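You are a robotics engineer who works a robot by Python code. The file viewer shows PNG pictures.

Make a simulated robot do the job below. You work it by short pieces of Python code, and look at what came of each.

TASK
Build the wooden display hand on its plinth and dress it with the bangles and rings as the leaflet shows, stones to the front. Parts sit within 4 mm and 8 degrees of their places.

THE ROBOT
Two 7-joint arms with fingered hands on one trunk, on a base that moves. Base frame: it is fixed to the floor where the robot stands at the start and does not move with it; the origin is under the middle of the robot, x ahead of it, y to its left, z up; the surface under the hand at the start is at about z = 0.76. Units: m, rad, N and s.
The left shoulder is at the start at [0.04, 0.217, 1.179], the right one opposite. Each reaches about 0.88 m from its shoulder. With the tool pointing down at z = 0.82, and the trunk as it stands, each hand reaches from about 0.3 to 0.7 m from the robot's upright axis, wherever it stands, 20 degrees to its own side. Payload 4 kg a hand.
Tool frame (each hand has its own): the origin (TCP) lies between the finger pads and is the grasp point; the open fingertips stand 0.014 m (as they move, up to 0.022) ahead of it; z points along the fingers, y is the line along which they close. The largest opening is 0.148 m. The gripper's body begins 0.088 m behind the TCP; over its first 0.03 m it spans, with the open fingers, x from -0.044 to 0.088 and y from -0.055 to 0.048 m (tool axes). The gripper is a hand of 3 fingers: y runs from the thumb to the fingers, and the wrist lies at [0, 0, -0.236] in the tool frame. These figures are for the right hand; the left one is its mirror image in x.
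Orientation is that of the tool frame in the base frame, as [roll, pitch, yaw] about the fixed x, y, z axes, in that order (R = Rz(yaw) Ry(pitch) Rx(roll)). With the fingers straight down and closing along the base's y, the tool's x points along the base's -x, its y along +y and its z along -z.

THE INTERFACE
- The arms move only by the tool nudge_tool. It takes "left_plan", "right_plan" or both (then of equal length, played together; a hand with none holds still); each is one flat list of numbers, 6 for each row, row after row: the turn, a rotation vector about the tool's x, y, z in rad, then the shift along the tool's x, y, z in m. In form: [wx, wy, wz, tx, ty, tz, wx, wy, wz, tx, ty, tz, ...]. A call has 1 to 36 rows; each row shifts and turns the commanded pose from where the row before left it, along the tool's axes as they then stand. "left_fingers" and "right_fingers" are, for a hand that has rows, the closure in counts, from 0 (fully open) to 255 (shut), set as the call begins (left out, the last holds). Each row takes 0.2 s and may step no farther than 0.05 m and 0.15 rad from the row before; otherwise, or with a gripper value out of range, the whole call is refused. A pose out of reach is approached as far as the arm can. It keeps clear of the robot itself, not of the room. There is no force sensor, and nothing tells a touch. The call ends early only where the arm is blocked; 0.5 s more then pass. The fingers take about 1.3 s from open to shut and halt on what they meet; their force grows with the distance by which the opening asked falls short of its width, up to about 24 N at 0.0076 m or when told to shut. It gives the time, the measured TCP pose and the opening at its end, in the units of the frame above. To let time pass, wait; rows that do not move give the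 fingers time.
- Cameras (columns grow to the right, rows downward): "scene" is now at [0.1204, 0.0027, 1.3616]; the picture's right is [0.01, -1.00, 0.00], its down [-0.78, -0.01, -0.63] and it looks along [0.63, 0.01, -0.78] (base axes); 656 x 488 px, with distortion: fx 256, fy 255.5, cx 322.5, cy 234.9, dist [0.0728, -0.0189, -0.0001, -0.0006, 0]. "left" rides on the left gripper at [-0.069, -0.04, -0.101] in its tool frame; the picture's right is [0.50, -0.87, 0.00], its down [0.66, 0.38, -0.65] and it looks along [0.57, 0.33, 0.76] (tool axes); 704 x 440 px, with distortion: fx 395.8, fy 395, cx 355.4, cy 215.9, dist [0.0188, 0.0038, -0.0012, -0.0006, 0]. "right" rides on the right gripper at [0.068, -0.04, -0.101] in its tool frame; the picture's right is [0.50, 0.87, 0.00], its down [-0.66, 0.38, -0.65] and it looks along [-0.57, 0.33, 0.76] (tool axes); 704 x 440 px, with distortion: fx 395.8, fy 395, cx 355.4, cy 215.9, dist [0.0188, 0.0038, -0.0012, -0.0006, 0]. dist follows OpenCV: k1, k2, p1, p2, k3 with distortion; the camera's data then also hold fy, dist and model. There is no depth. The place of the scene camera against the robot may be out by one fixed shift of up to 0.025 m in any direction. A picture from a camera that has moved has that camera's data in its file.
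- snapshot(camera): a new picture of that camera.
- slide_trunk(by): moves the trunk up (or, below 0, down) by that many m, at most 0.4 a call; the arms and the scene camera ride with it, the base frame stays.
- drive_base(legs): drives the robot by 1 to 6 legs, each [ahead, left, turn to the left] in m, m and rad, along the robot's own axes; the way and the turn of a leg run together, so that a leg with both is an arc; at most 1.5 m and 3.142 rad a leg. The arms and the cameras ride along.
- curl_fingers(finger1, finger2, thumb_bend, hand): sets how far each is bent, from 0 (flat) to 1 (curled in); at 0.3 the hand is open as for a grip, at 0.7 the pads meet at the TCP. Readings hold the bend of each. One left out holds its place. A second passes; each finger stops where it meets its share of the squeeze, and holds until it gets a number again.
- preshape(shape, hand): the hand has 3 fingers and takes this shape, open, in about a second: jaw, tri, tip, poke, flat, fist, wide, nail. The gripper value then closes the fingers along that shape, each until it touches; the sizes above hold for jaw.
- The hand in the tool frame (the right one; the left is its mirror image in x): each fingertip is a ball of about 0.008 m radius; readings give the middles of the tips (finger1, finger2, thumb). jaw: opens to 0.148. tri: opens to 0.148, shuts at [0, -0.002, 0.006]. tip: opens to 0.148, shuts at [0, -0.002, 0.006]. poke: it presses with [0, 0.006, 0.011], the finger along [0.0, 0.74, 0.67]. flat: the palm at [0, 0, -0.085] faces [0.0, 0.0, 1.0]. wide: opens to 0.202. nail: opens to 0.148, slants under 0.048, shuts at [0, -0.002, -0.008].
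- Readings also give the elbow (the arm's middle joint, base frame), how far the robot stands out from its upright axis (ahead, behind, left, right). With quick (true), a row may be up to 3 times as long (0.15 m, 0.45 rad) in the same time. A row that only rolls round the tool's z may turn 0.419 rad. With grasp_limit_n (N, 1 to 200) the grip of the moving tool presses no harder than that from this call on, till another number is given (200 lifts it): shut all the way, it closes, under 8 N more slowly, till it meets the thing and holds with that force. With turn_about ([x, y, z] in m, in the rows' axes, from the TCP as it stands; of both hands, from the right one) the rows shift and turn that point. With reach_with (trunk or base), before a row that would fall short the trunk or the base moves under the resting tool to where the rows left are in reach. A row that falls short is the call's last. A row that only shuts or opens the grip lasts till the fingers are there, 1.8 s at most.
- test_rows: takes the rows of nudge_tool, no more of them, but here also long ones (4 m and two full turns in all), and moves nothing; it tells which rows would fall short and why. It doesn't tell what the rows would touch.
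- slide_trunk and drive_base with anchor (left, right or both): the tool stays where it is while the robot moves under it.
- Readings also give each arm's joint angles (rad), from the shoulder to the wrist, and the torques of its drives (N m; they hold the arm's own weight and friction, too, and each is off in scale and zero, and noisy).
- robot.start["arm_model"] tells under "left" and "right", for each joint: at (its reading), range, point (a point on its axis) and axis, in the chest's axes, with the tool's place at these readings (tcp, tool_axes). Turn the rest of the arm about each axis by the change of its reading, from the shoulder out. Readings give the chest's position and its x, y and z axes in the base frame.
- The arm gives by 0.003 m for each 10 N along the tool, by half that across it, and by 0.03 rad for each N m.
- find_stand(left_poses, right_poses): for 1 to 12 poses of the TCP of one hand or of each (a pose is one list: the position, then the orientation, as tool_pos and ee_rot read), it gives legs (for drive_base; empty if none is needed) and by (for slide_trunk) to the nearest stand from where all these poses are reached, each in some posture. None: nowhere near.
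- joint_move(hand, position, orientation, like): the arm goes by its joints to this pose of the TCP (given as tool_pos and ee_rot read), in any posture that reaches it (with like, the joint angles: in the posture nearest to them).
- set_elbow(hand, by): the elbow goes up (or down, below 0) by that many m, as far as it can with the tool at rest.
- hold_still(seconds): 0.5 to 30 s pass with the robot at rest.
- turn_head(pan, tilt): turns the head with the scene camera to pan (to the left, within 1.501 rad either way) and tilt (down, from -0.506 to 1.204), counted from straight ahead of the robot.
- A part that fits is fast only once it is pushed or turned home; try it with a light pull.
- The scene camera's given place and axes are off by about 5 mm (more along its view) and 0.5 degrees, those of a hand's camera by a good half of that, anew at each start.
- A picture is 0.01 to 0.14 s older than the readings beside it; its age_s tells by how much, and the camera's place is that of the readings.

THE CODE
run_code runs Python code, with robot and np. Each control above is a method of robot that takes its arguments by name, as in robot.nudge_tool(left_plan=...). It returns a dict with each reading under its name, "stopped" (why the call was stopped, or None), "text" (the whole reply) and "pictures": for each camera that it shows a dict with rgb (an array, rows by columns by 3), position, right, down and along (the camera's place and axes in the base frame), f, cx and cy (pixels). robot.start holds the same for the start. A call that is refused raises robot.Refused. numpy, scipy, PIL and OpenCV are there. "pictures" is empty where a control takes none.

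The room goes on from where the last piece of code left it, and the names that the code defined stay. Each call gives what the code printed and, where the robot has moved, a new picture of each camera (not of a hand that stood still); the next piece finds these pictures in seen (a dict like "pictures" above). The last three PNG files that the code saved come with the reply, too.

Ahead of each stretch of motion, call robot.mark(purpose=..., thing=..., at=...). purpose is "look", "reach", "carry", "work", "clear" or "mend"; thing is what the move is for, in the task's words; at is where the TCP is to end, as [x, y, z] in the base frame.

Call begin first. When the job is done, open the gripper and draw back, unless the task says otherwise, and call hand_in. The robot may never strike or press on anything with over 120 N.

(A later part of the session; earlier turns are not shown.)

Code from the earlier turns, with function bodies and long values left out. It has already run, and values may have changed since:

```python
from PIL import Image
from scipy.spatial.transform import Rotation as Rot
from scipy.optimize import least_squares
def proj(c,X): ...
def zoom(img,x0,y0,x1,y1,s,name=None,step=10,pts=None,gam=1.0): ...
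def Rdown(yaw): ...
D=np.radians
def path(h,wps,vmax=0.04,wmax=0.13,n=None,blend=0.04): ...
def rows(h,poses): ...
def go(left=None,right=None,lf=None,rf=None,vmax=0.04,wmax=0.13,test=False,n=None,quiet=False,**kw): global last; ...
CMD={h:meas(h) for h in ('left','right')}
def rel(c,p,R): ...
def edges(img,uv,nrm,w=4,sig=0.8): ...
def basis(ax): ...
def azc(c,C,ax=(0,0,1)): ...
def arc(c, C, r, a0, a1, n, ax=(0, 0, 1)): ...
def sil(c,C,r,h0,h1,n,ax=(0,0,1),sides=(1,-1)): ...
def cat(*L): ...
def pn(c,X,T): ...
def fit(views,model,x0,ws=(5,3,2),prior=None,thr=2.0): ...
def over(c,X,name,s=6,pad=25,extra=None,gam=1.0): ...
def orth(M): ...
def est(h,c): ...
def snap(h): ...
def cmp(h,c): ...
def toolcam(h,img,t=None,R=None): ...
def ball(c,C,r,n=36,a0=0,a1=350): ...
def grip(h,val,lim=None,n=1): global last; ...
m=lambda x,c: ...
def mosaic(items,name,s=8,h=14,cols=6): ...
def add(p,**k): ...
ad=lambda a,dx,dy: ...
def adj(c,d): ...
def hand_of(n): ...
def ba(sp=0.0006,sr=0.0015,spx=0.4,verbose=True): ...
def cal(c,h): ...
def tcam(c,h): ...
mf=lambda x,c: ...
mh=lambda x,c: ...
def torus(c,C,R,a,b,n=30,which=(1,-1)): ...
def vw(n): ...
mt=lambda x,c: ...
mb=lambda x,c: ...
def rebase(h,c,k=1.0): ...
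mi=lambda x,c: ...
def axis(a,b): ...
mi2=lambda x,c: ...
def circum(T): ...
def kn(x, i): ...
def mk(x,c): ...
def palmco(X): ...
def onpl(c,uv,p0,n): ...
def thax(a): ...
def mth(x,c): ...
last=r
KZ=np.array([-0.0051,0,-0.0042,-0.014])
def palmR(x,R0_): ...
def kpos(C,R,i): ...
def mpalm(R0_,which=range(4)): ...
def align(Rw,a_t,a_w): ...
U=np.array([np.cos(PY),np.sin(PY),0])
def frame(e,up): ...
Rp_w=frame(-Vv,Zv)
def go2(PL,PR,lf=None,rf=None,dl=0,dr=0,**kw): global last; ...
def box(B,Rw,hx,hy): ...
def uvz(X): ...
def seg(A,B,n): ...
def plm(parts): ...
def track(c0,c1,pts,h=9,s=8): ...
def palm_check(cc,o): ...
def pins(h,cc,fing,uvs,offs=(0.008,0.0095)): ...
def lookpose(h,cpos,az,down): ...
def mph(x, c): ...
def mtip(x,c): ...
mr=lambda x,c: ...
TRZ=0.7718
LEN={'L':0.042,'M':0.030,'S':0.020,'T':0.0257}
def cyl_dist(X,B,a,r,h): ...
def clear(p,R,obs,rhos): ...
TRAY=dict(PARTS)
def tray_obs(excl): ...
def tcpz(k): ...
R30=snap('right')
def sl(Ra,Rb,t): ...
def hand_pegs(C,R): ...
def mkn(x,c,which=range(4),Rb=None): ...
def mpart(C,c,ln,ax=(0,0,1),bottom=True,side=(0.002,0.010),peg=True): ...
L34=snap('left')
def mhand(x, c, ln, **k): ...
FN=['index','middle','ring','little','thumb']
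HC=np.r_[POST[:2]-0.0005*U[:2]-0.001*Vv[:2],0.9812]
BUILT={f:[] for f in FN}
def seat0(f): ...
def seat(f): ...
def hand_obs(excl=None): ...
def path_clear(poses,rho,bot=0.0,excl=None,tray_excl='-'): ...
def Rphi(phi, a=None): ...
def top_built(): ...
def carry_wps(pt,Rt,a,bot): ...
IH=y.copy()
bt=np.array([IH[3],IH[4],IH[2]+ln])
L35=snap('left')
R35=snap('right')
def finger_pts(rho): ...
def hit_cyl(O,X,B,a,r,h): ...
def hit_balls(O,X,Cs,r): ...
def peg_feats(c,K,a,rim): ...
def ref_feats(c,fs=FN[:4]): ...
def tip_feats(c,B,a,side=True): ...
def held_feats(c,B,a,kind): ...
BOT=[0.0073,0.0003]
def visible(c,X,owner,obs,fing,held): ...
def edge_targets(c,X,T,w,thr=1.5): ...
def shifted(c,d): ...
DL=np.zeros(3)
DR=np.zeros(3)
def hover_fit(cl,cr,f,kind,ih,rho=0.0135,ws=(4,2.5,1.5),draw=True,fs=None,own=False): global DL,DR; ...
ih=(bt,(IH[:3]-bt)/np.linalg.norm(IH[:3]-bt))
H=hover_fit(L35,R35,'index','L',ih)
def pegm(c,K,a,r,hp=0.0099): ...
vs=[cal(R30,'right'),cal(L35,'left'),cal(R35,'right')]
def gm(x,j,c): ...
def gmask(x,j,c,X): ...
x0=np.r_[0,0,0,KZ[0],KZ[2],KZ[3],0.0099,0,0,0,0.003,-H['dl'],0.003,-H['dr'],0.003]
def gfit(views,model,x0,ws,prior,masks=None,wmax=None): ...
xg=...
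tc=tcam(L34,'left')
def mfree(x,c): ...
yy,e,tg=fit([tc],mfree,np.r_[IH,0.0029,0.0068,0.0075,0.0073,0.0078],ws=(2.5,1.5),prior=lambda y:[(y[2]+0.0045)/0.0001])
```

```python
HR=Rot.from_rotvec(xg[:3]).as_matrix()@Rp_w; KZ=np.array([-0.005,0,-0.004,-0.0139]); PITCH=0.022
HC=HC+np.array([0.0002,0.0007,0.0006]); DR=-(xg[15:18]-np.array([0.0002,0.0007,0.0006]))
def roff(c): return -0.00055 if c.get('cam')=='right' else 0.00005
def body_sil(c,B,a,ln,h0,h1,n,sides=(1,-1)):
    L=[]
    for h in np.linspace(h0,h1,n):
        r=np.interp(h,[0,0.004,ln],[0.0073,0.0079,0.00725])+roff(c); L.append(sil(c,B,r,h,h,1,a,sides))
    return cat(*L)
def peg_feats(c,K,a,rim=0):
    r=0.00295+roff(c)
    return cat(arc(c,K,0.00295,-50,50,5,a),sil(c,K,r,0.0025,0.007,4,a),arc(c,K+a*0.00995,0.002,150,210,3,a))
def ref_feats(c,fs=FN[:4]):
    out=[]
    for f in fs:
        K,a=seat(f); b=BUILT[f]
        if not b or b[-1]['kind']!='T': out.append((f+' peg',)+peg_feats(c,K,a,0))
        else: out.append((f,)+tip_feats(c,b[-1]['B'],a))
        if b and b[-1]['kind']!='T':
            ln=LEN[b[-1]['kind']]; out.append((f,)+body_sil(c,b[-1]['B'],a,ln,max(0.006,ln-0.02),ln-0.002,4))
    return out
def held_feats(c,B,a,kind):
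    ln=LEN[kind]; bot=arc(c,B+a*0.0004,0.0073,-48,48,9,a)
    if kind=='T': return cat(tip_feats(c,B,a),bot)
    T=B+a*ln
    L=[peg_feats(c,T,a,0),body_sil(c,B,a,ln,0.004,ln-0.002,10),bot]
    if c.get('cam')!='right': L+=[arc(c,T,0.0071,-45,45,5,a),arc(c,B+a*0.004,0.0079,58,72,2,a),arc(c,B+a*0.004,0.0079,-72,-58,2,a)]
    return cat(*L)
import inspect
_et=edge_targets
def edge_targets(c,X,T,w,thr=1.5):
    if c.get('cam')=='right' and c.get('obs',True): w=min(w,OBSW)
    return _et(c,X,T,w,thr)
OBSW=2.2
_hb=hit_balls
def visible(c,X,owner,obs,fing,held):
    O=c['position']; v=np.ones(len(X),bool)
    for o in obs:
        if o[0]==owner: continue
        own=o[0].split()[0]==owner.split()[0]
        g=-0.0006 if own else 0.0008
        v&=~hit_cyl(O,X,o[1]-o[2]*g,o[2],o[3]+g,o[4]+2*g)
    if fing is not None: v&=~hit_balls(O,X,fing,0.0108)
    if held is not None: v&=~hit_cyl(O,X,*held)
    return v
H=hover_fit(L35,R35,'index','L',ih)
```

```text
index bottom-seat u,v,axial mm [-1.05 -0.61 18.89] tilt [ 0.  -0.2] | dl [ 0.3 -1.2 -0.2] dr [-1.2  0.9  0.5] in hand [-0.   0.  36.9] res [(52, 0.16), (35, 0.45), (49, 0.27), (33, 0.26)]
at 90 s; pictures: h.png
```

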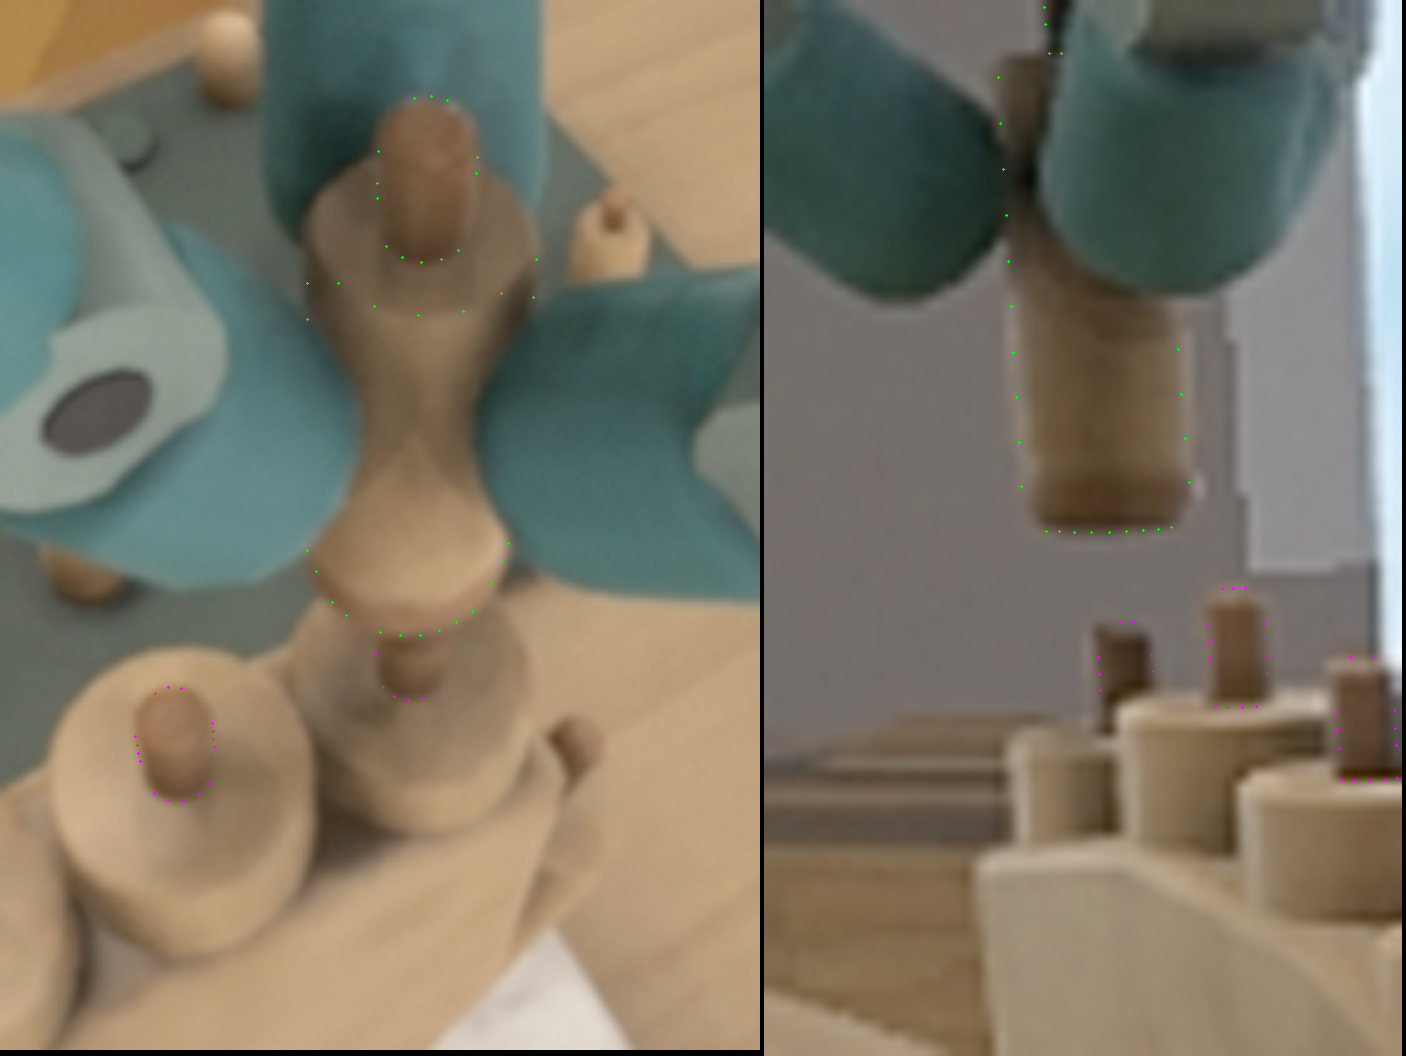

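```python
def lower(f,H,to,corr=None,vmax=0.004,level=False):
    K,a=seat(f); ev=np.cross(a,U); rel=H['rel'].copy()
    if corr is not None: rel[:2]=np.array(corr)*1e-3
    p0,R0_=CMD['left']; R1_=R0_; p1=p0-rel[0]*U-rel[1]*ev
    if level:
        R1_=align(np.eye(3),H['a'],a)@R0_; p1=p1+R0_@H['ih'][0]-R1_@H['ih'][0]
    d=rel[2]-to
    W=[(p1-a*min(0.003,0.3*abs(d)),R1_,0.001),(p1-a*d,R1_)]
    return go(left=W,vmax=vmax,wmax=0.05,quiet=True)
def look(f,kind,H=None,ih=None,**k):
    global CL,CR
    CL=snap('left');CR=snap('right');cmp('left',CL)
    return hover_fit(CL,CR,f,kind,H['ih'] if H else ih,**k)
r=lower('index',H,0.006,corr=(-0.85,-0.6))
H=look('index','L',H)
```

```text
left cam-tool [0.643  0.1689 1.0182] vs cmd mm [-0.6  0.8  1. ] deg [-0.19 -0.23  0.08]
index bottom-seat u,v,axial mm [-0.03  0.41  5.33] tilt [ 0.1 -1. ] | dl [-0.5 -0.2  0.7] dr [-1.6  0.8  0.7] in hand [ 0.3  0.3 37. ] res [(43, 0.23), (34, 0.4), (45, 0.36), (28, 0.23)]
at 92 s; pictures: scene, left, h.png
```

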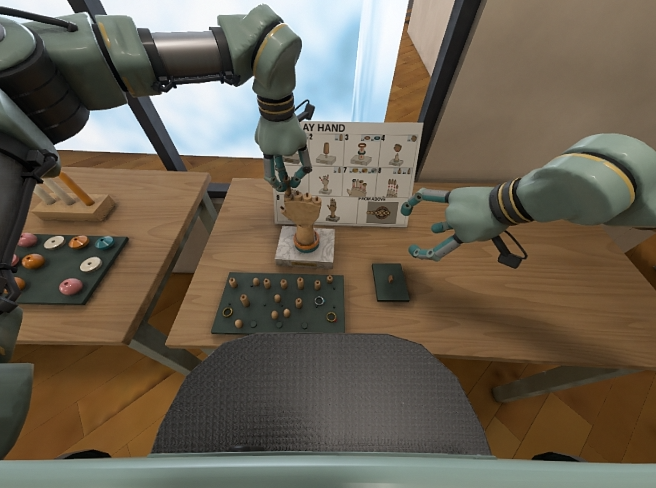

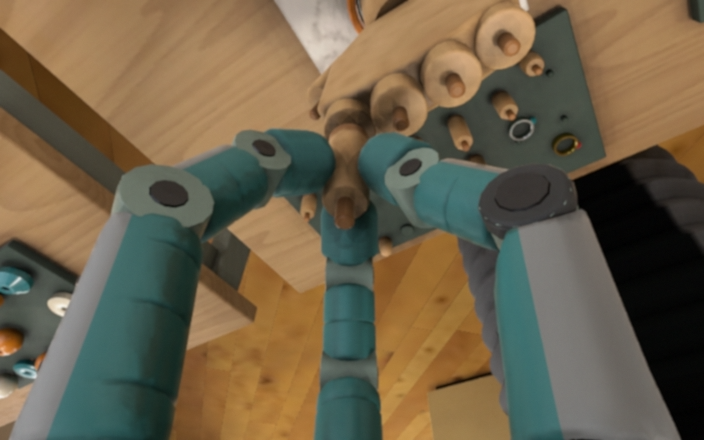

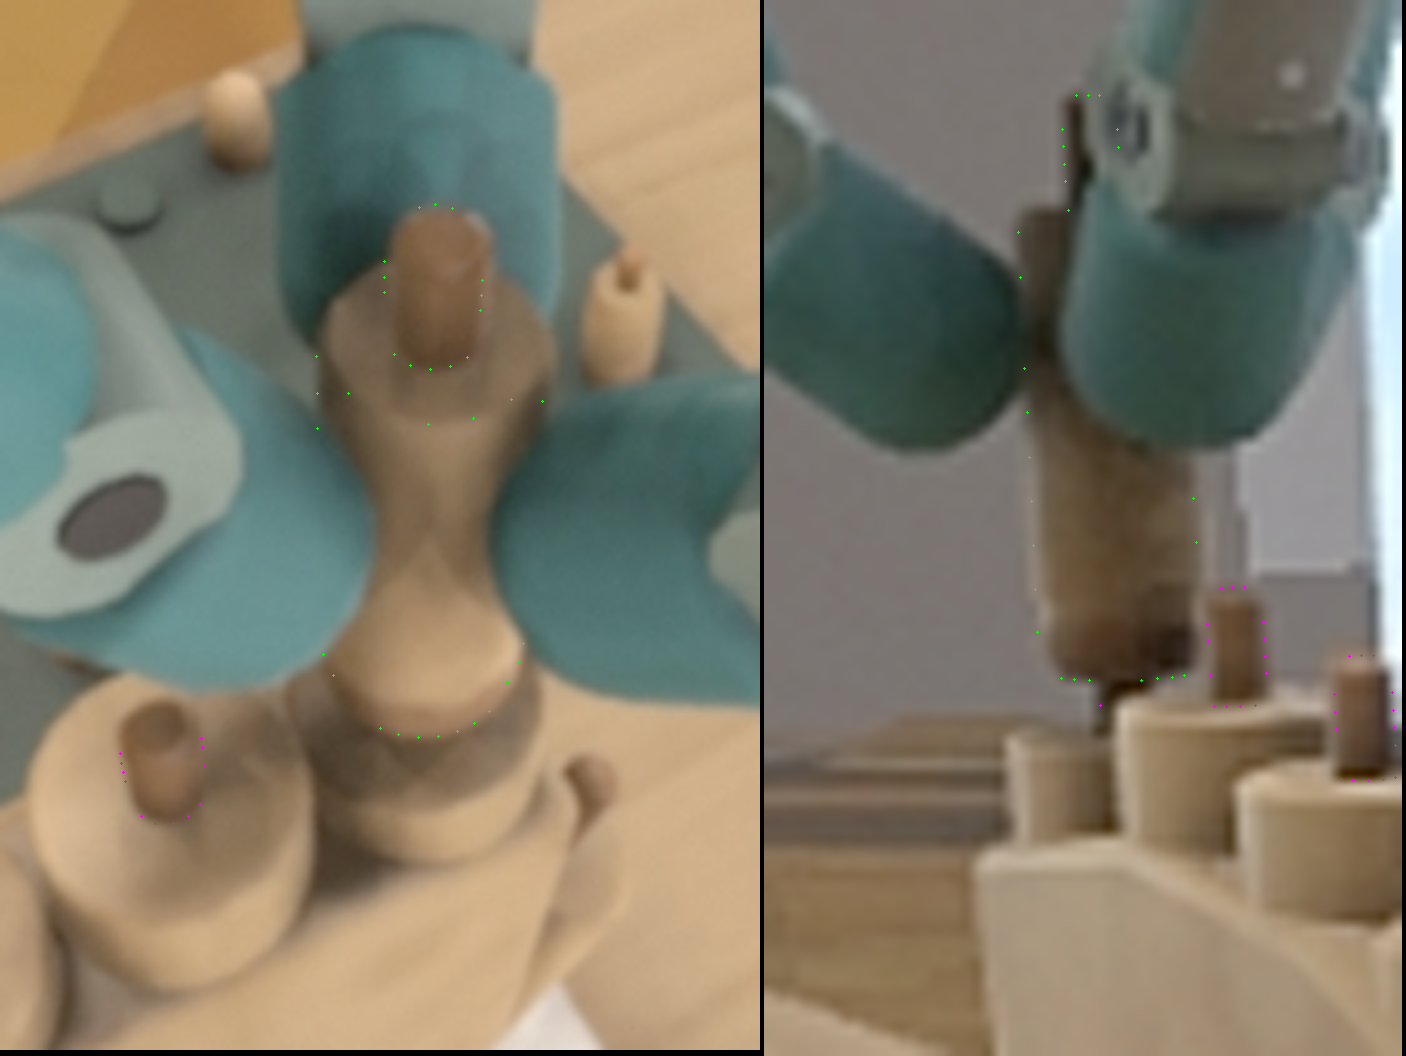

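```python
r=lower('index',H,-0.0008,corr=(0,0))
H=look('index','L',H)
```

```text
left cam-tool [0.6431 0.1695 1.0118] vs cmd mm [-0.5  1.3  0.7] deg [-0.02 -0.29  0.03]
index bottom-seat u,v,axial mm [-0.27  0.24 -0.26] tilt [ 0.5 -0.5] | dl [-0.7 -0.9  1.3] dr [-1.9  1.   0.5] in hand [ 0.5  0.1 36.7] res [(42, 0.21), (33, 0.35), (42, 0.2), (26, 0.37)]
at 93 s; pictures: scene, left, h.png
```

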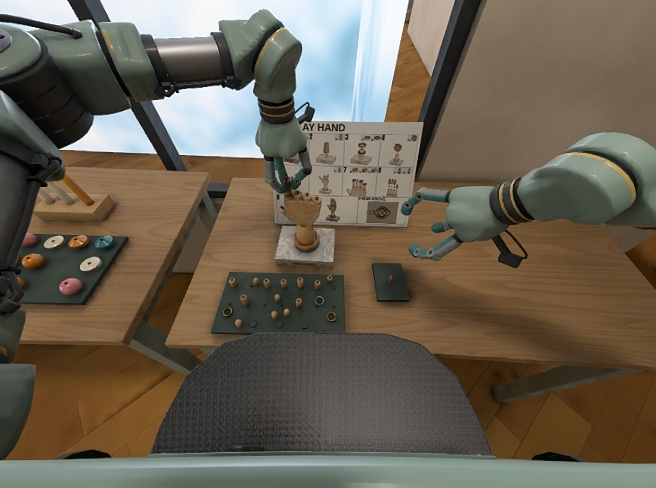

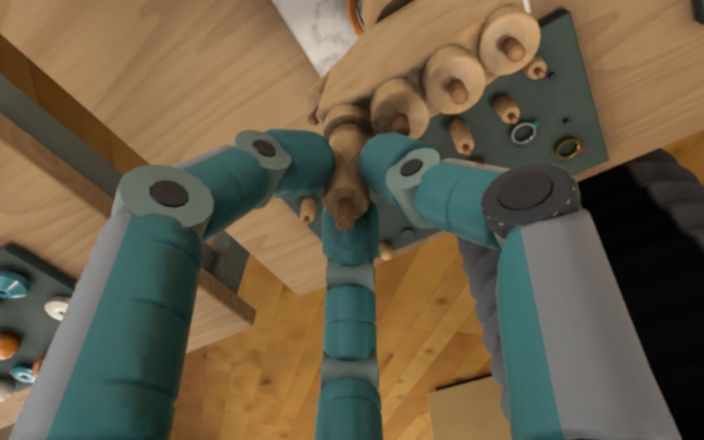

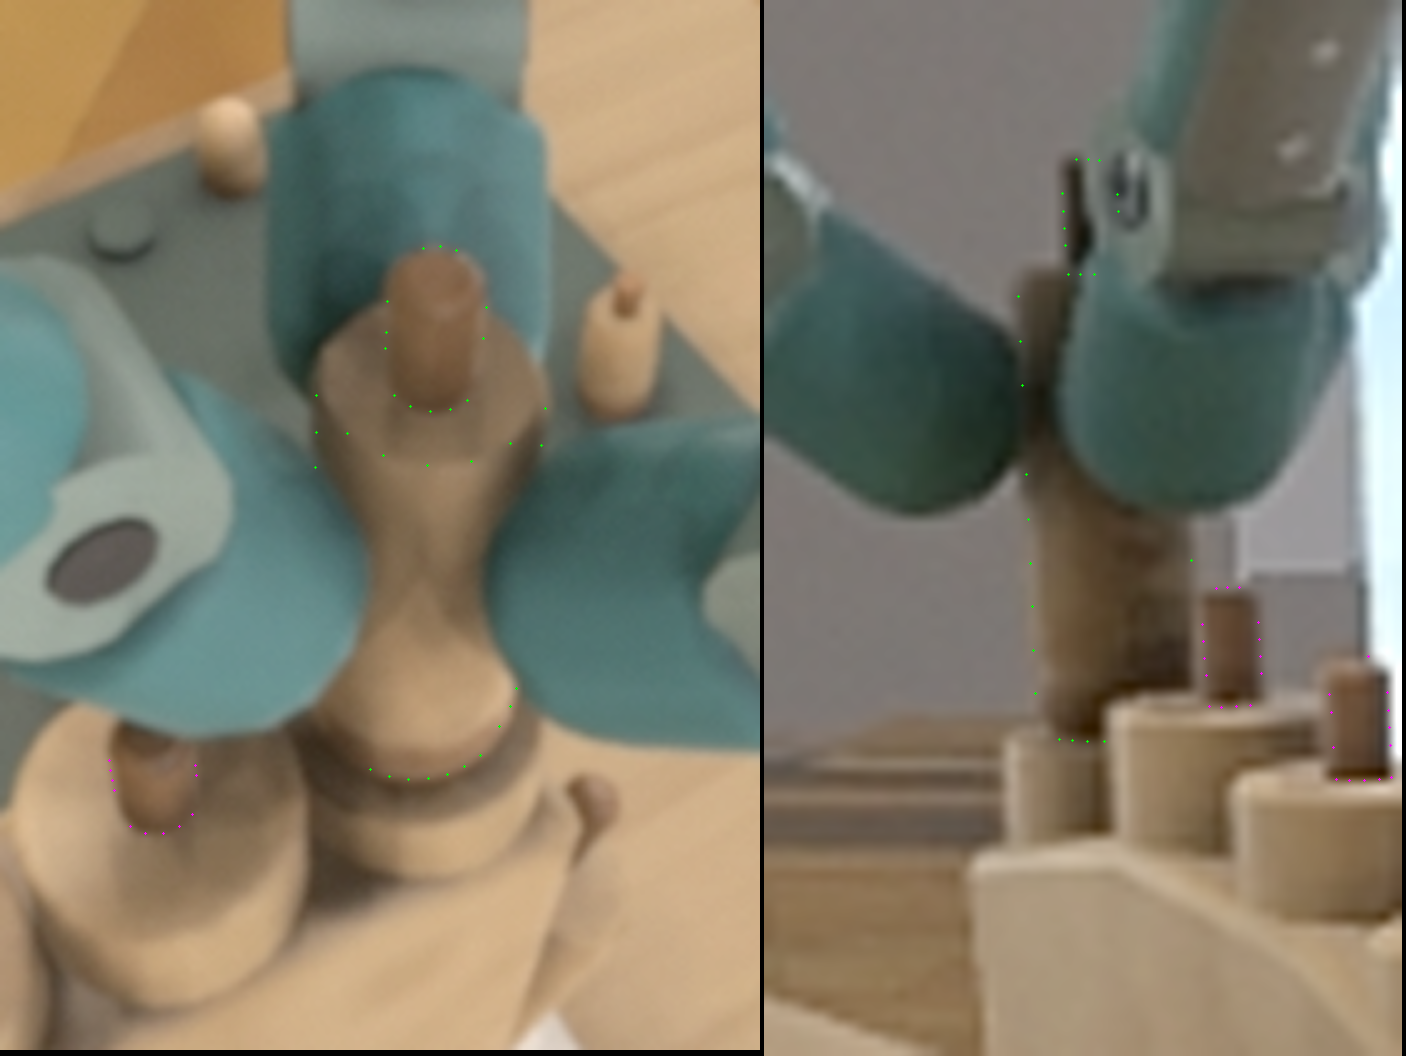

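```python
def commit(f,kind):
    K,a=seat(f); BUILT[f].append(dict(kind=kind,B=K.copy(),a=a.copy()))
def pick_yaws(k,y0=-10,rhos=(0.0135,0.020)):
    p=np.r_[TRAY[k][:2],tcpz(k)]; ob=tray_obs(k)
    return [(y,round(clear(p,Rdown(D(y)),ob,rhos)[0]*1e3,1)) for y in range(y0-60,y0+61,10)]
def reach_wps(pk,Rk,up,a=None):
    p0,R0_=CMD['left']; a=-R0_[:,2] if a is None else a
    v0=p0+a*up; zc=max(v0[2],top_built()+0.028)
    v1=np.r_[v0[:2]+(pk-v0)[:2]*0.55,zc]
    return [(v0,R0_,0.012),(v1,sl(R0_,Rk,0.45),0.06),(pk+[0,0,0.06],Rk,0.03),(pk+[0,0,0.015],Rk,0.002),(pk,Rk)]
def slow_end(h,W,vmax=0.04,nslow=2,wmax=0.13):
    """the last leg is done in small steps"""
    Pp=path(h,W[:-1],vmax,wmax); a,b=W[-2][0],W[-1][0]
    fr={2:[0.65,1],3:[0.45,0.8,1]}[nslow]
    return Pp+[(np.array(a)+(np.array(b)-a)*t,W[-1][1]) for t in fr]
def run(poses,lf=None,h='left',**kw):
    global last
    a={h+'_plan':rows(h,poses)}
    if lf is not None: a[h+'_fingers']=int(lf)
    r=robot.nudge_tool(**a,**kw); last=r; CMD[h]=poses[-1]
    if r['stopped'] or 'short' in r['text']: print(r['text'])
    return r
def centre_fit(k,cl=None,draw=True):
    cl=cl or snap('left'); cmp('left',cl); tc=tcam(cl,'left'); tc['cam']='left'; kind=k[0]; ln=LEN[kind]; UPv=np.array([0,0,-1.])
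    p,R=est('left',cl); x0=R.T@(np.r_[TRAY[k][:2],TRZ]-p); x0[2]+=ZB
    fing=finger_pts(np.linalg.norm(np.array(last['left_fingertips'])[:,:2],axis=1).mean())
    def mm(x,c):
        if kind=='T': return cat(tip_feats(c,x,UPv),body_sil(c,x,UPv,ln,0.004,0.01,2))
        T=x+UPv*ln; return cat(peg_feats(c,T,UPv),arc(c,T,0.0071,-45,45,5,UPv),body_sil(c,x,UPv,ln,0.006,ln-0.002,6))
    x,e,tg=gfit([tc],lambda x,j,c:mm(x,c),x0,(7,4,2),lambda y:np.r_[(y[2]-x0[2])/0.0015,y[:2]/0.02],masks=lambda x,j,c,X:~hit_balls(c['position'],X,fing,0.0105))
    print(k,'bottom in tool mm',np.round(x*1e3,2),'expected',np.round(x0*1e3,1),e)
    if draw: over(tc,mm(x,tc)[0],'p.png',s=6,pad=45,gam=0.7)
    return x
ZB=-0.001
commit('index','L'); TRAY.pop('L2')
for k in ('L3','L1'): print(k,pick_yaws(k))
```

```text
L3 [(-70, np.float64(18.5)), (-60, np.float64(18.4)), (-50, np.float64(17.3)), (-40, np.float64(16.8)), (-30, np.float64(17.0)), (-20, np.float64(17.9)), (-10, np.float64(16.5)), (0, np.float64(13.5)), (10, np.float64(11.7)), (20, np.float64(11.4)), (30, np.float64(12.8)), (40, np.float64(15.5)), (50, np.float64(18.5))]
L1 [(-70, np.float64(-1.9)), (-60, np.float64(-0.8)), (-50, np.float64(3.2)), (-40, np.float64(6.7)), (-30, np.float64(4.6)), (-20, np.float64(0.7)), (-10, np.float64(-1.8)), (0, np.float64(-0.8)), (10, np.float64(3.1)), (20, np.float64(3.5)), (30, np.float64(4.4)), (40, np.float64(0.5)), (50, np.float64(-1.9))]
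at 93 s; pictures: none, as the robot has not moved
```

```python
def grip(h,val,lim=None,n=1):
    global last
    a={h+'_plan':[0.]*6*n,h+'_fingers':int(val)}
    if lim: a['grasp_limit_n']=lim
    r=robot.nudge_tool(**a); last=r; print('w',r[h+'_width'],r[h+'_fingertips'],'t',r['time_s']); return r
NAMES={'L':'long finger segment','M':'middle finger segment','S':'short finger segment','T':'fingertip'}
PB=np.array([0.0008,-0.0005,0])   # tray map -> left arm
def next_pick(k,yw,f,up=0.032,op=213,release=True,rho=0.020,dry=False):
    pk=np.r_[TRAY[k][:2],tcpz(k)]+PB; Rk=Rdown(D(yw))
    W=reach_wps(pk,Rk,up); Pp=slow_end('left',W)
    print('clear',path_clear([CMD['left']]+Pp,rho,tray_excl=k),len(Pp))
    if dry: print(robot.test_rows(left_plan=rows('left',Pp))['text']); return
    if release:
        robot.mark(purpose='clear',thing='placed part of the display hand',at=W[0][0].tolist()); grip('left',op)
    robot.mark(purpose='reach',thing=NAMES[k[0]]+' for the '+f+(' finger' if f!='thumb' else ''),at=pk.tolist())
    run(Pp); return centre_fit(k)
rebase('left',CL,0.5)
next_pick('L3',-10,'middle',dry=True)
xb=next_pick('L3',-10,'middle')
Ro=snap('right'); ia=zoom(Ro['rgb'],405,225,500,335,8,None,gam=0.7); Image.fromarray(ia[::-1,::-1]).save('a.png')
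```

```text
clear [(6, 'index'), (56, 'index peg'), (1000, ''), (185, 'observer')] 14
every row is in reach
left fingertips at the last pose, as now bent (base frame): [[0.492, 0.297, 0.807], [0.468, 0.301, 0.807], [0.477, 0.28, 0.807]]
clear [(6, 'index'), (56, 'index peg'), (1000, ''), (185, 'observer')] 14
w 0.0251 [[-0.0171, 0.0102, 0.0062], [0.0165, 0.0093, 0.0061], [0.0001, -0.0205, 0.0044]] t 94.1
left cam-tool [0.4779 0.294  0.8096] vs cmd mm [-0.7  0.5 -1.2] deg [-0.15  0.02  0.17]
L3 bottom in tool mm [-1.16 -1.51 36.6 ] expected [ 0.1  0.1 36.8] [0.54]
at 97 s; pictures: scene, left, p.png, a.png
```

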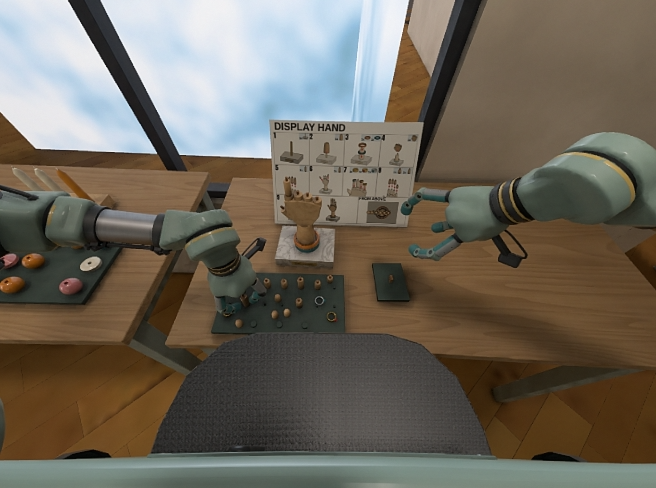

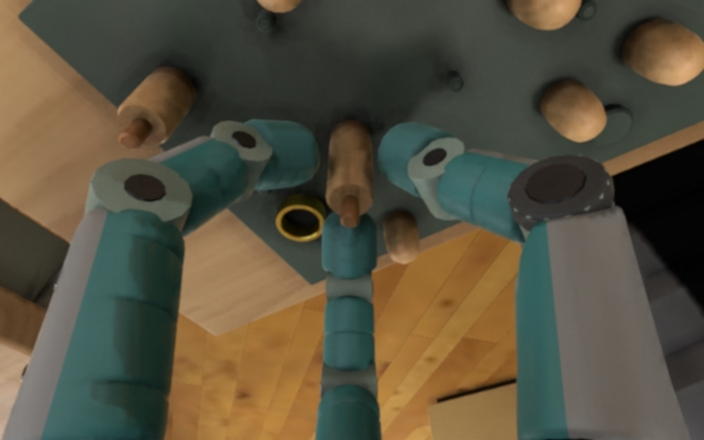

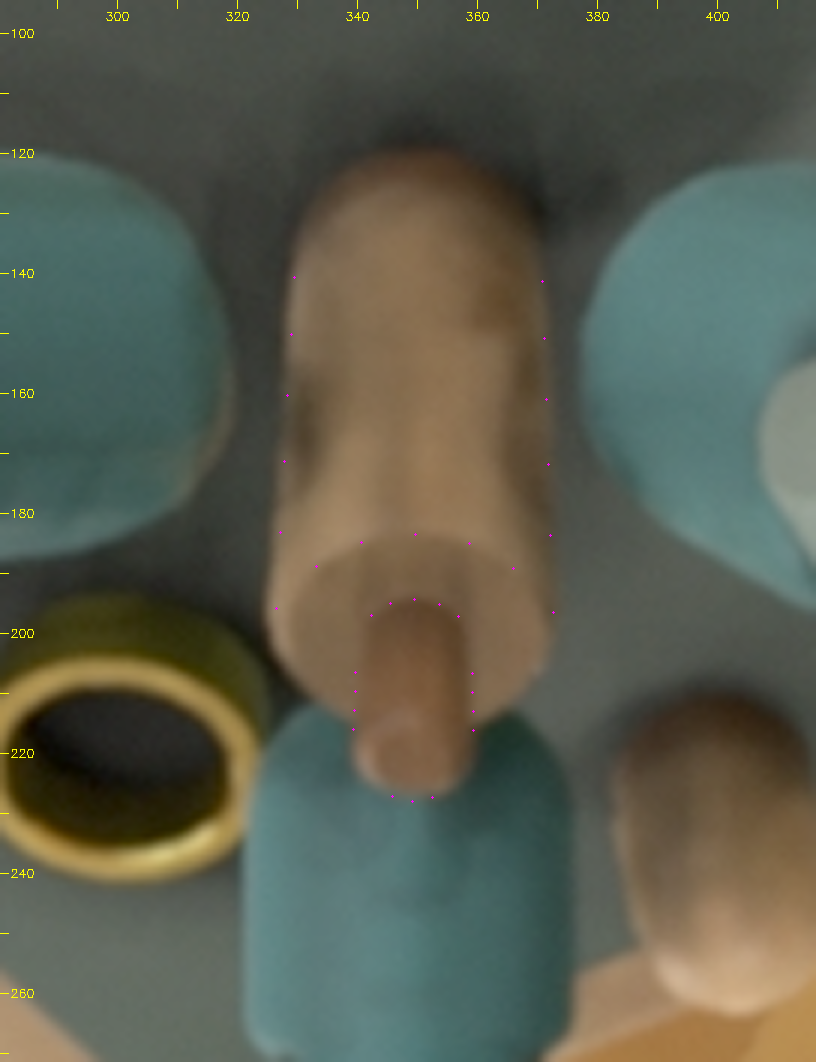

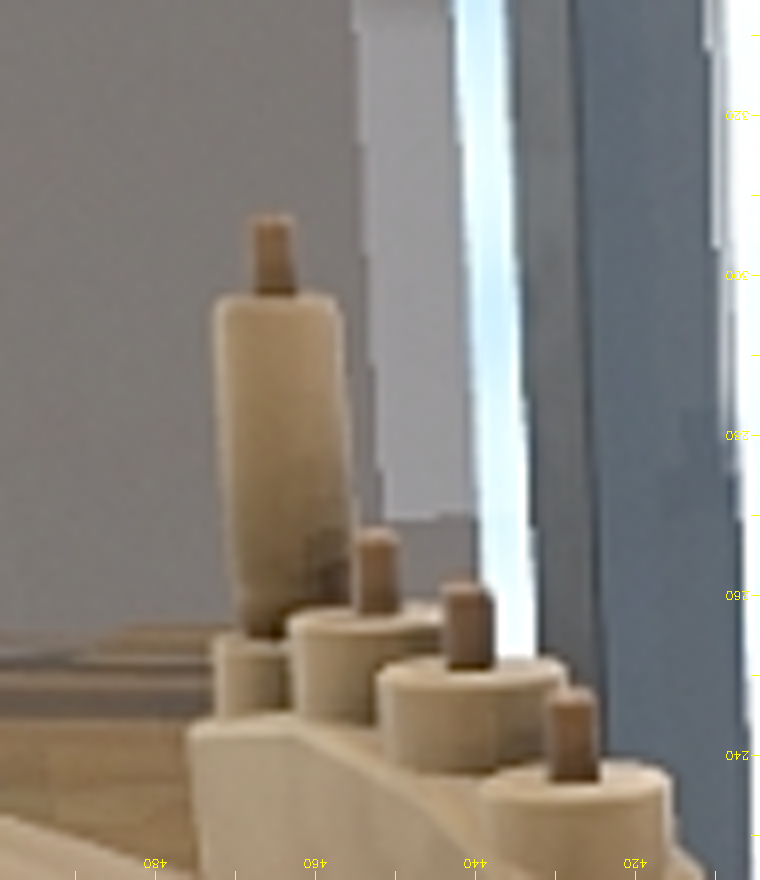

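```python
def carry_wps(pt,Rt,a,bot):
    p0,R0_=CMD['left']
    up=max(0.016,(top_built()+0.008+0.018-pt[2])/a[2]); pre=pt+a*up
    v0=p0+[0,0,0.03]
    v2=pre-0.04*U+[0,0,0.008]
    v1=p0+(v2-p0)*0.3; v1[2]=v2[2]-0.035
    return [(v0,R0_,0.012),(v1,sl(R0_,Rt,0.6),0.07),(v2,Rt,0.03),(pre,Rt,0.01),(pt+a*0.008,Rt,0.002),(pt,Rt)]
def inhand(cl,kind,xb,draw=True):
    tc=tcam(cl,'left'); tc['cam']='left'; ln=LEN[kind]; fing=finger_pts(0.0135)
    def un(x): a=np.array([x[3],x[4],-1.]); return x[:3],a/np.linalg.norm(a)
    mm=lambda x,j,c: held_feats(c,*un(x),kind)
    x,e,tg=gfit([tc],mm,[0,0,xb[2],0,0],(5,3,2),lambda y:np.r_[(y[2]-xb[2])/0.0006,(y[:2]+y[3:5]*(xb[2]-0.0055))/0.001,y[3:5]/0.1],masks=lambda x,j,c,X:~hit_balls(c['position'],X,fing,0.0105))
    print('in hand bottom',np.round(x[:3]*1e3,2),'tilt',np.round(np.degrees(x[3:5]),1),e)
    if draw: over(tc,mm(x,0,tc)[0][tg[0][2]],'p.png',s=6,pad=30,gam=0.7)
    return un(x)
def take(k,xb,force=7,gain=0.8):
    p0,R0_=CMD['left']; d=np.array([xb[0],xb[1],0])
    if np.linalg.norm(d)>0.0009: run([(p0+R0_@d*gain,R0_)])
    r=grip('left',255,force); TRAY.pop(k)
    return inhand(snap('left'),k[0],xb)
def carry(f,kind,ih,phi=330,gap=0.007,dry=False,**kw):
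    K,a=seat(f); Rt=align(Rphi(phi,a),ih[1],a); pt=K+a*(0.010+gap)-Rt@ih[0]-HB
    W=carry_wps(pt,Rt,a,ih[0][2]); Pp=slow_end('left',W)
    cl_=path_clear([CMD['left']]+Pp,0.0135,ih[0][2],f); print('clear',cl_,len(Pp))
    if dry or min(c[0] for c in cl_)<0: print(robot.test_rows(left_plan=rows('left',Pp))['text']); return None
    robot.mark(purpose='carry',thing=NAMES[kind]+' onto the '+f+(' finger' if f!='thumb' else ''),at=(pt-a*(0.01+gap)).tolist())
    run(Pp); return look(f,kind,ih=ih,**kw)
HB=np.array([-0.0008,0.0003,0.0015])  # where the left arm lands against its aim at the display hand
ih=take('L3',xb)
H=carry('middle','L',ih)
```

```text
w 0.0133 [[-0.0115, 0.0073, 0.0045], [0.0116, 0.0074, 0.0049], [-0.0005, -0.0137, 0.005]] t 99.2
in hand bottom [ 0.49  0.31 36.73] tilt [-0.5 -1.9] [0.47]
clear [(4, 'index'), (63, 'index'), (5, 'index'), (171, 'observer')] 15
left cam-tool [0.641  0.149  1.0337] vs cmd mm [ 1.1  1.1 -0.3] deg [ 0.19 -0.13  0.14]
middle bottom-seat u,v,axial mm [ 0.9   0.89 15.88] tilt [-2.2 -0.4] | dl [-1.1 -0.5  2. ] dr [-1.5  0.8  0.8] in hand [ 0.3  0.7 38.1] res [(40, 0.24), (35, 0.32), (48, 0.24), (37, 0.33)]
at 103 s; pictures: scene, left, p.png, h.png
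```

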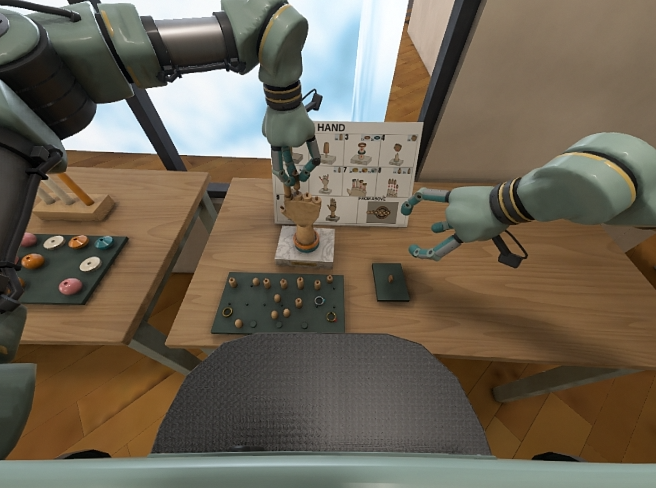

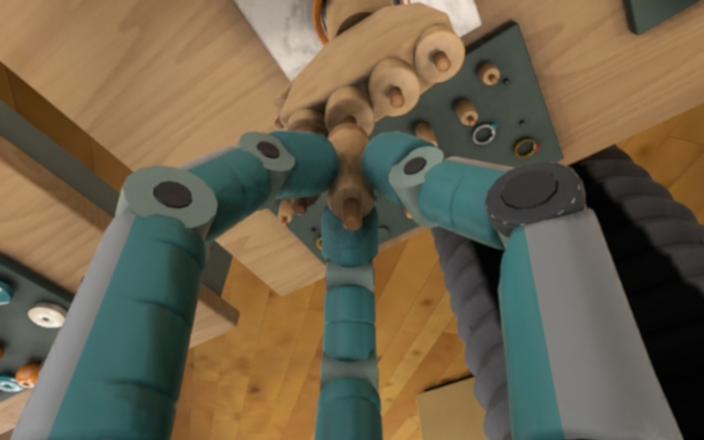

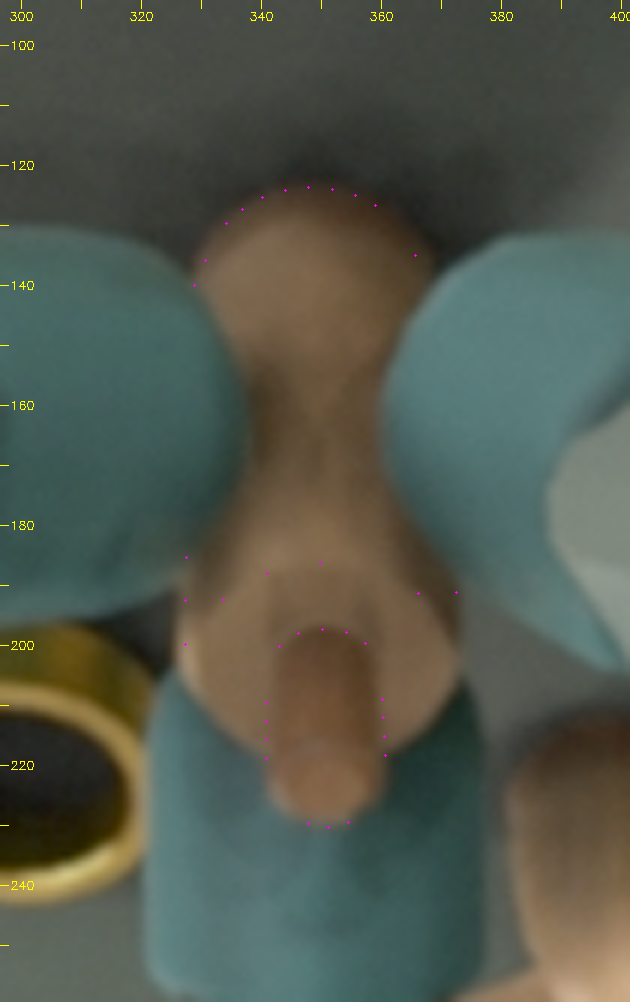

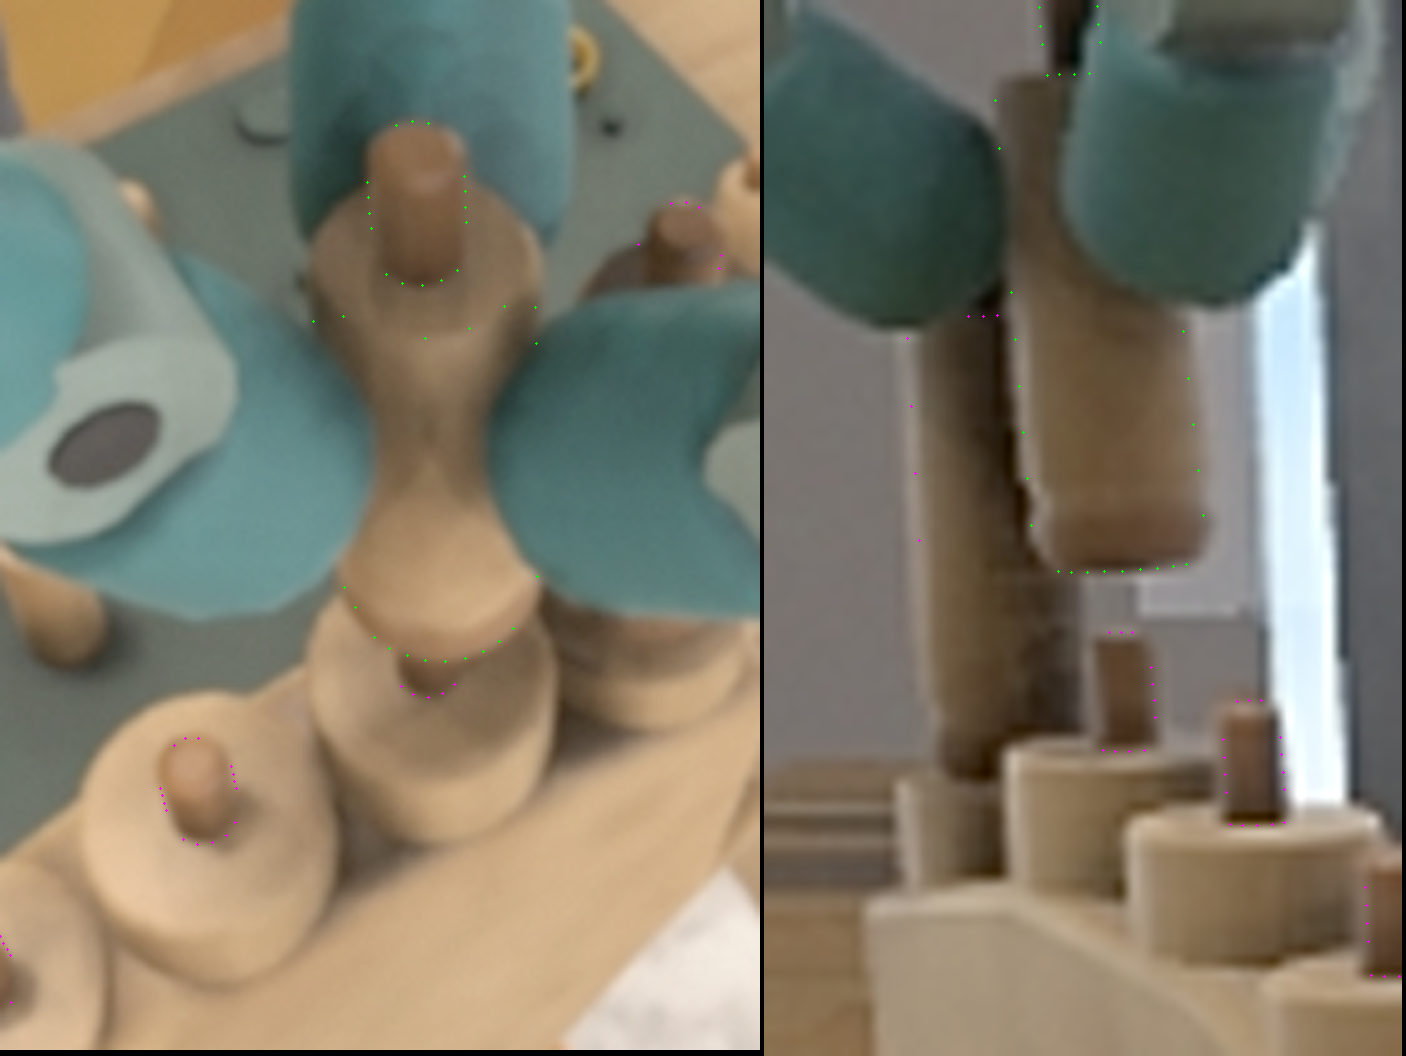

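```python
def insert(f,kind,H,level=False,corr=None,**kw):
    z0=H['ih'][0][2]
    lower(f,H,0.0058,level=level,corr=corr); H2=look(f,kind,H,**kw)
    if H2['rel'][2]>0.0078 or abs(H2['ih'][0][2]-z0)>0.0016 or np.linalg.norm(H2['rel'][:2])>0.0013:
        print('NOT ENTERED?'); return H2,False
    lower(f,H2,-0.0008,corr=H2['rel'][:2]*500); H3=look(f,kind,H2,**kw); return H3,H3['rel'][2]<0.0015
H,ok=insert('middle','L',H); print(ok)
```

```text
left cam-tool [0.6389 0.1484 1.0245] vs cmd mm [-0.1  1.3  0.6] deg [0.18 0.01 0.25]
middle bottom-seat u,v,axial mm [-0.22  0.21  6.06] tilt [-1.3 -1. ] | dl [-0.2 -0.9  0.9] dr [-1.1  2.1  0.4] in hand [ 0.3  1.1 37.6] res [(46, 0.28), (35, 0.4), (39, 0.22), (34, 0.31)]
left cam-tool [0.6401 0.147  1.0179] vs cmd mm [1.  0.  0.8] deg [ 0.11 -0.11  0.23]
middle bottom-seat u,v,axial mm [-0.36  0.34 -0.22] tilt [-0.5 -1.1] | dl [-1.1  0.3  1.8] dr [-1.1  2.1  0.4] in hand [ 0.8  1.4 38.1] res [(49, 0.24), (33, 0.39), (34, 0.15), (33, 0.32)]
True
at 105 s; pictures: scene, left, h.png
```

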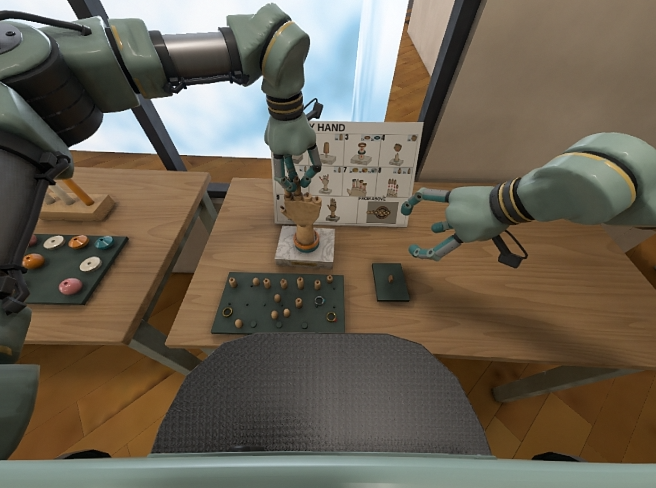

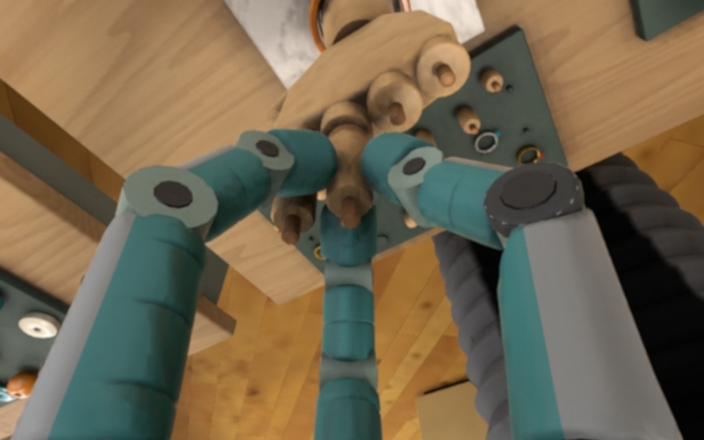

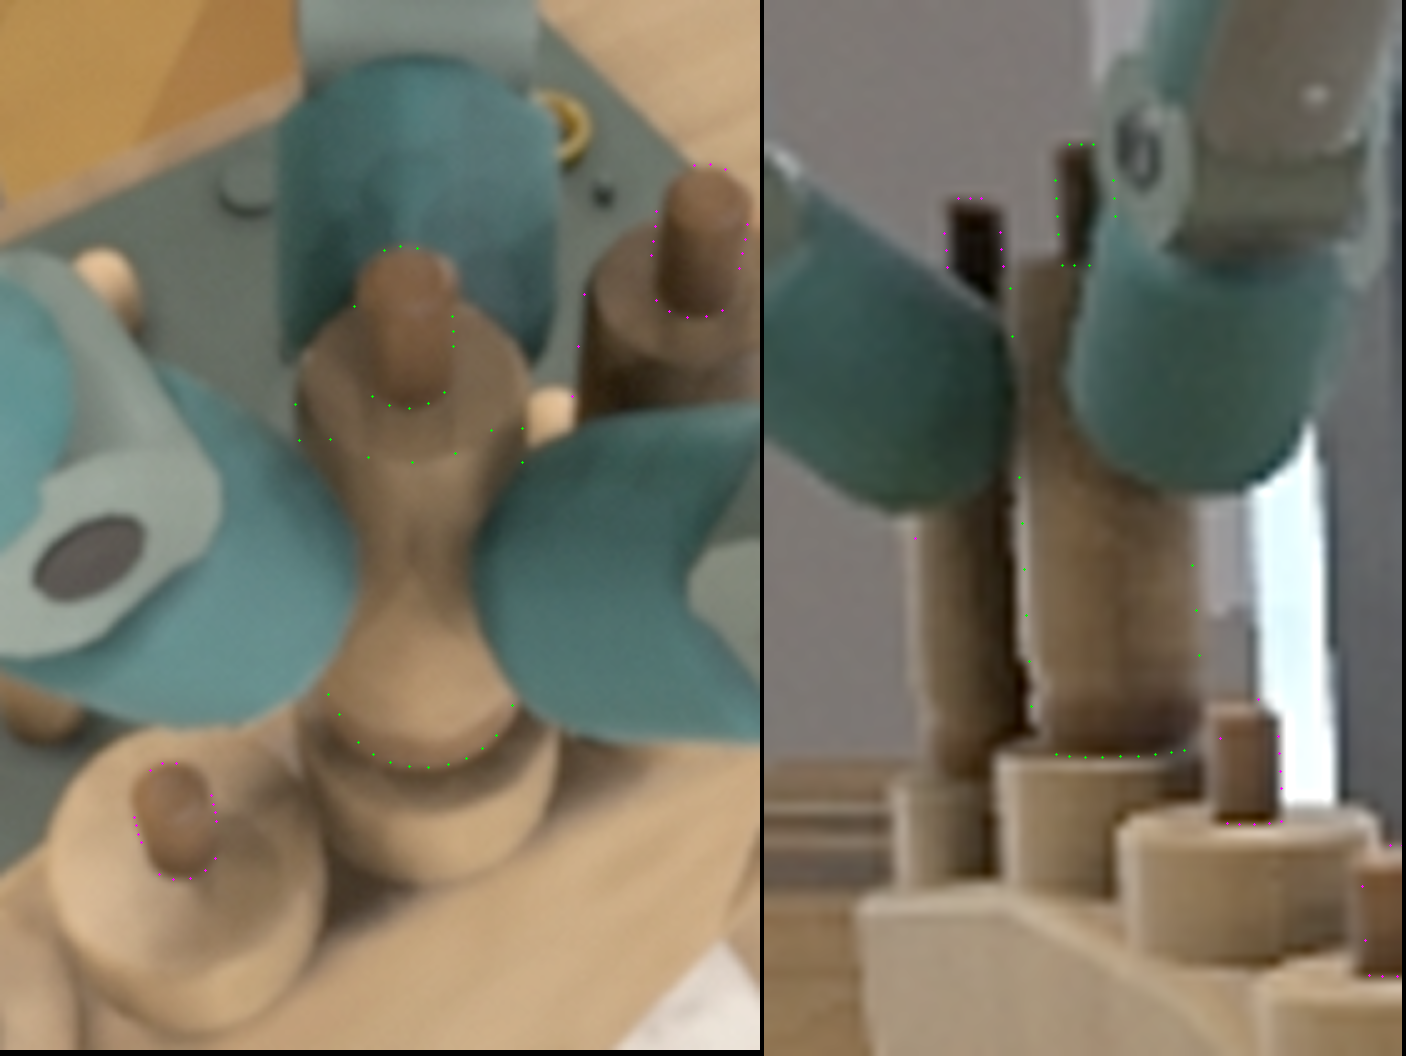

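```python
commit('middle','L'); PB=np.array([0.0015,-0.0012,0.0])
next_pick('L1',-38,'ring',dry=True)
xb=next_pick('L1',-38,'ring')
```

```text
clear [(4, 'middle peg'), (46, 'little kn'), (1000, ''), (109, 'observer')] 13
every row is in reach
left fingertips at the last pose, as now bent (base frame): [[0.524, 0.155, 0.806], [0.507, 0.17, 0.807], [0.504, 0.147, 0.807]]
clear [(4, 'middle peg'), (46, 'little kn'), (1000, ''), (109, 'observer')] 13
w 0.025 [[-0.0168, 0.0106, 0.0063], [0.0166, 0.0102, 0.0051], [0.0, -0.0195, 0.0046]] t 106.4
left cam-tool [0.5122 0.1583 0.8094] vs cmd mm [ 1.2  0.7 -1.4] deg [ 0.09  0.02 -0.14]
L1 bottom in tool mm [ 0.38 -0.36 36.36] expected [ 2.4 -1.4 36.6] [0.58]
at 110 s; pictures: scene, left, p.png
```

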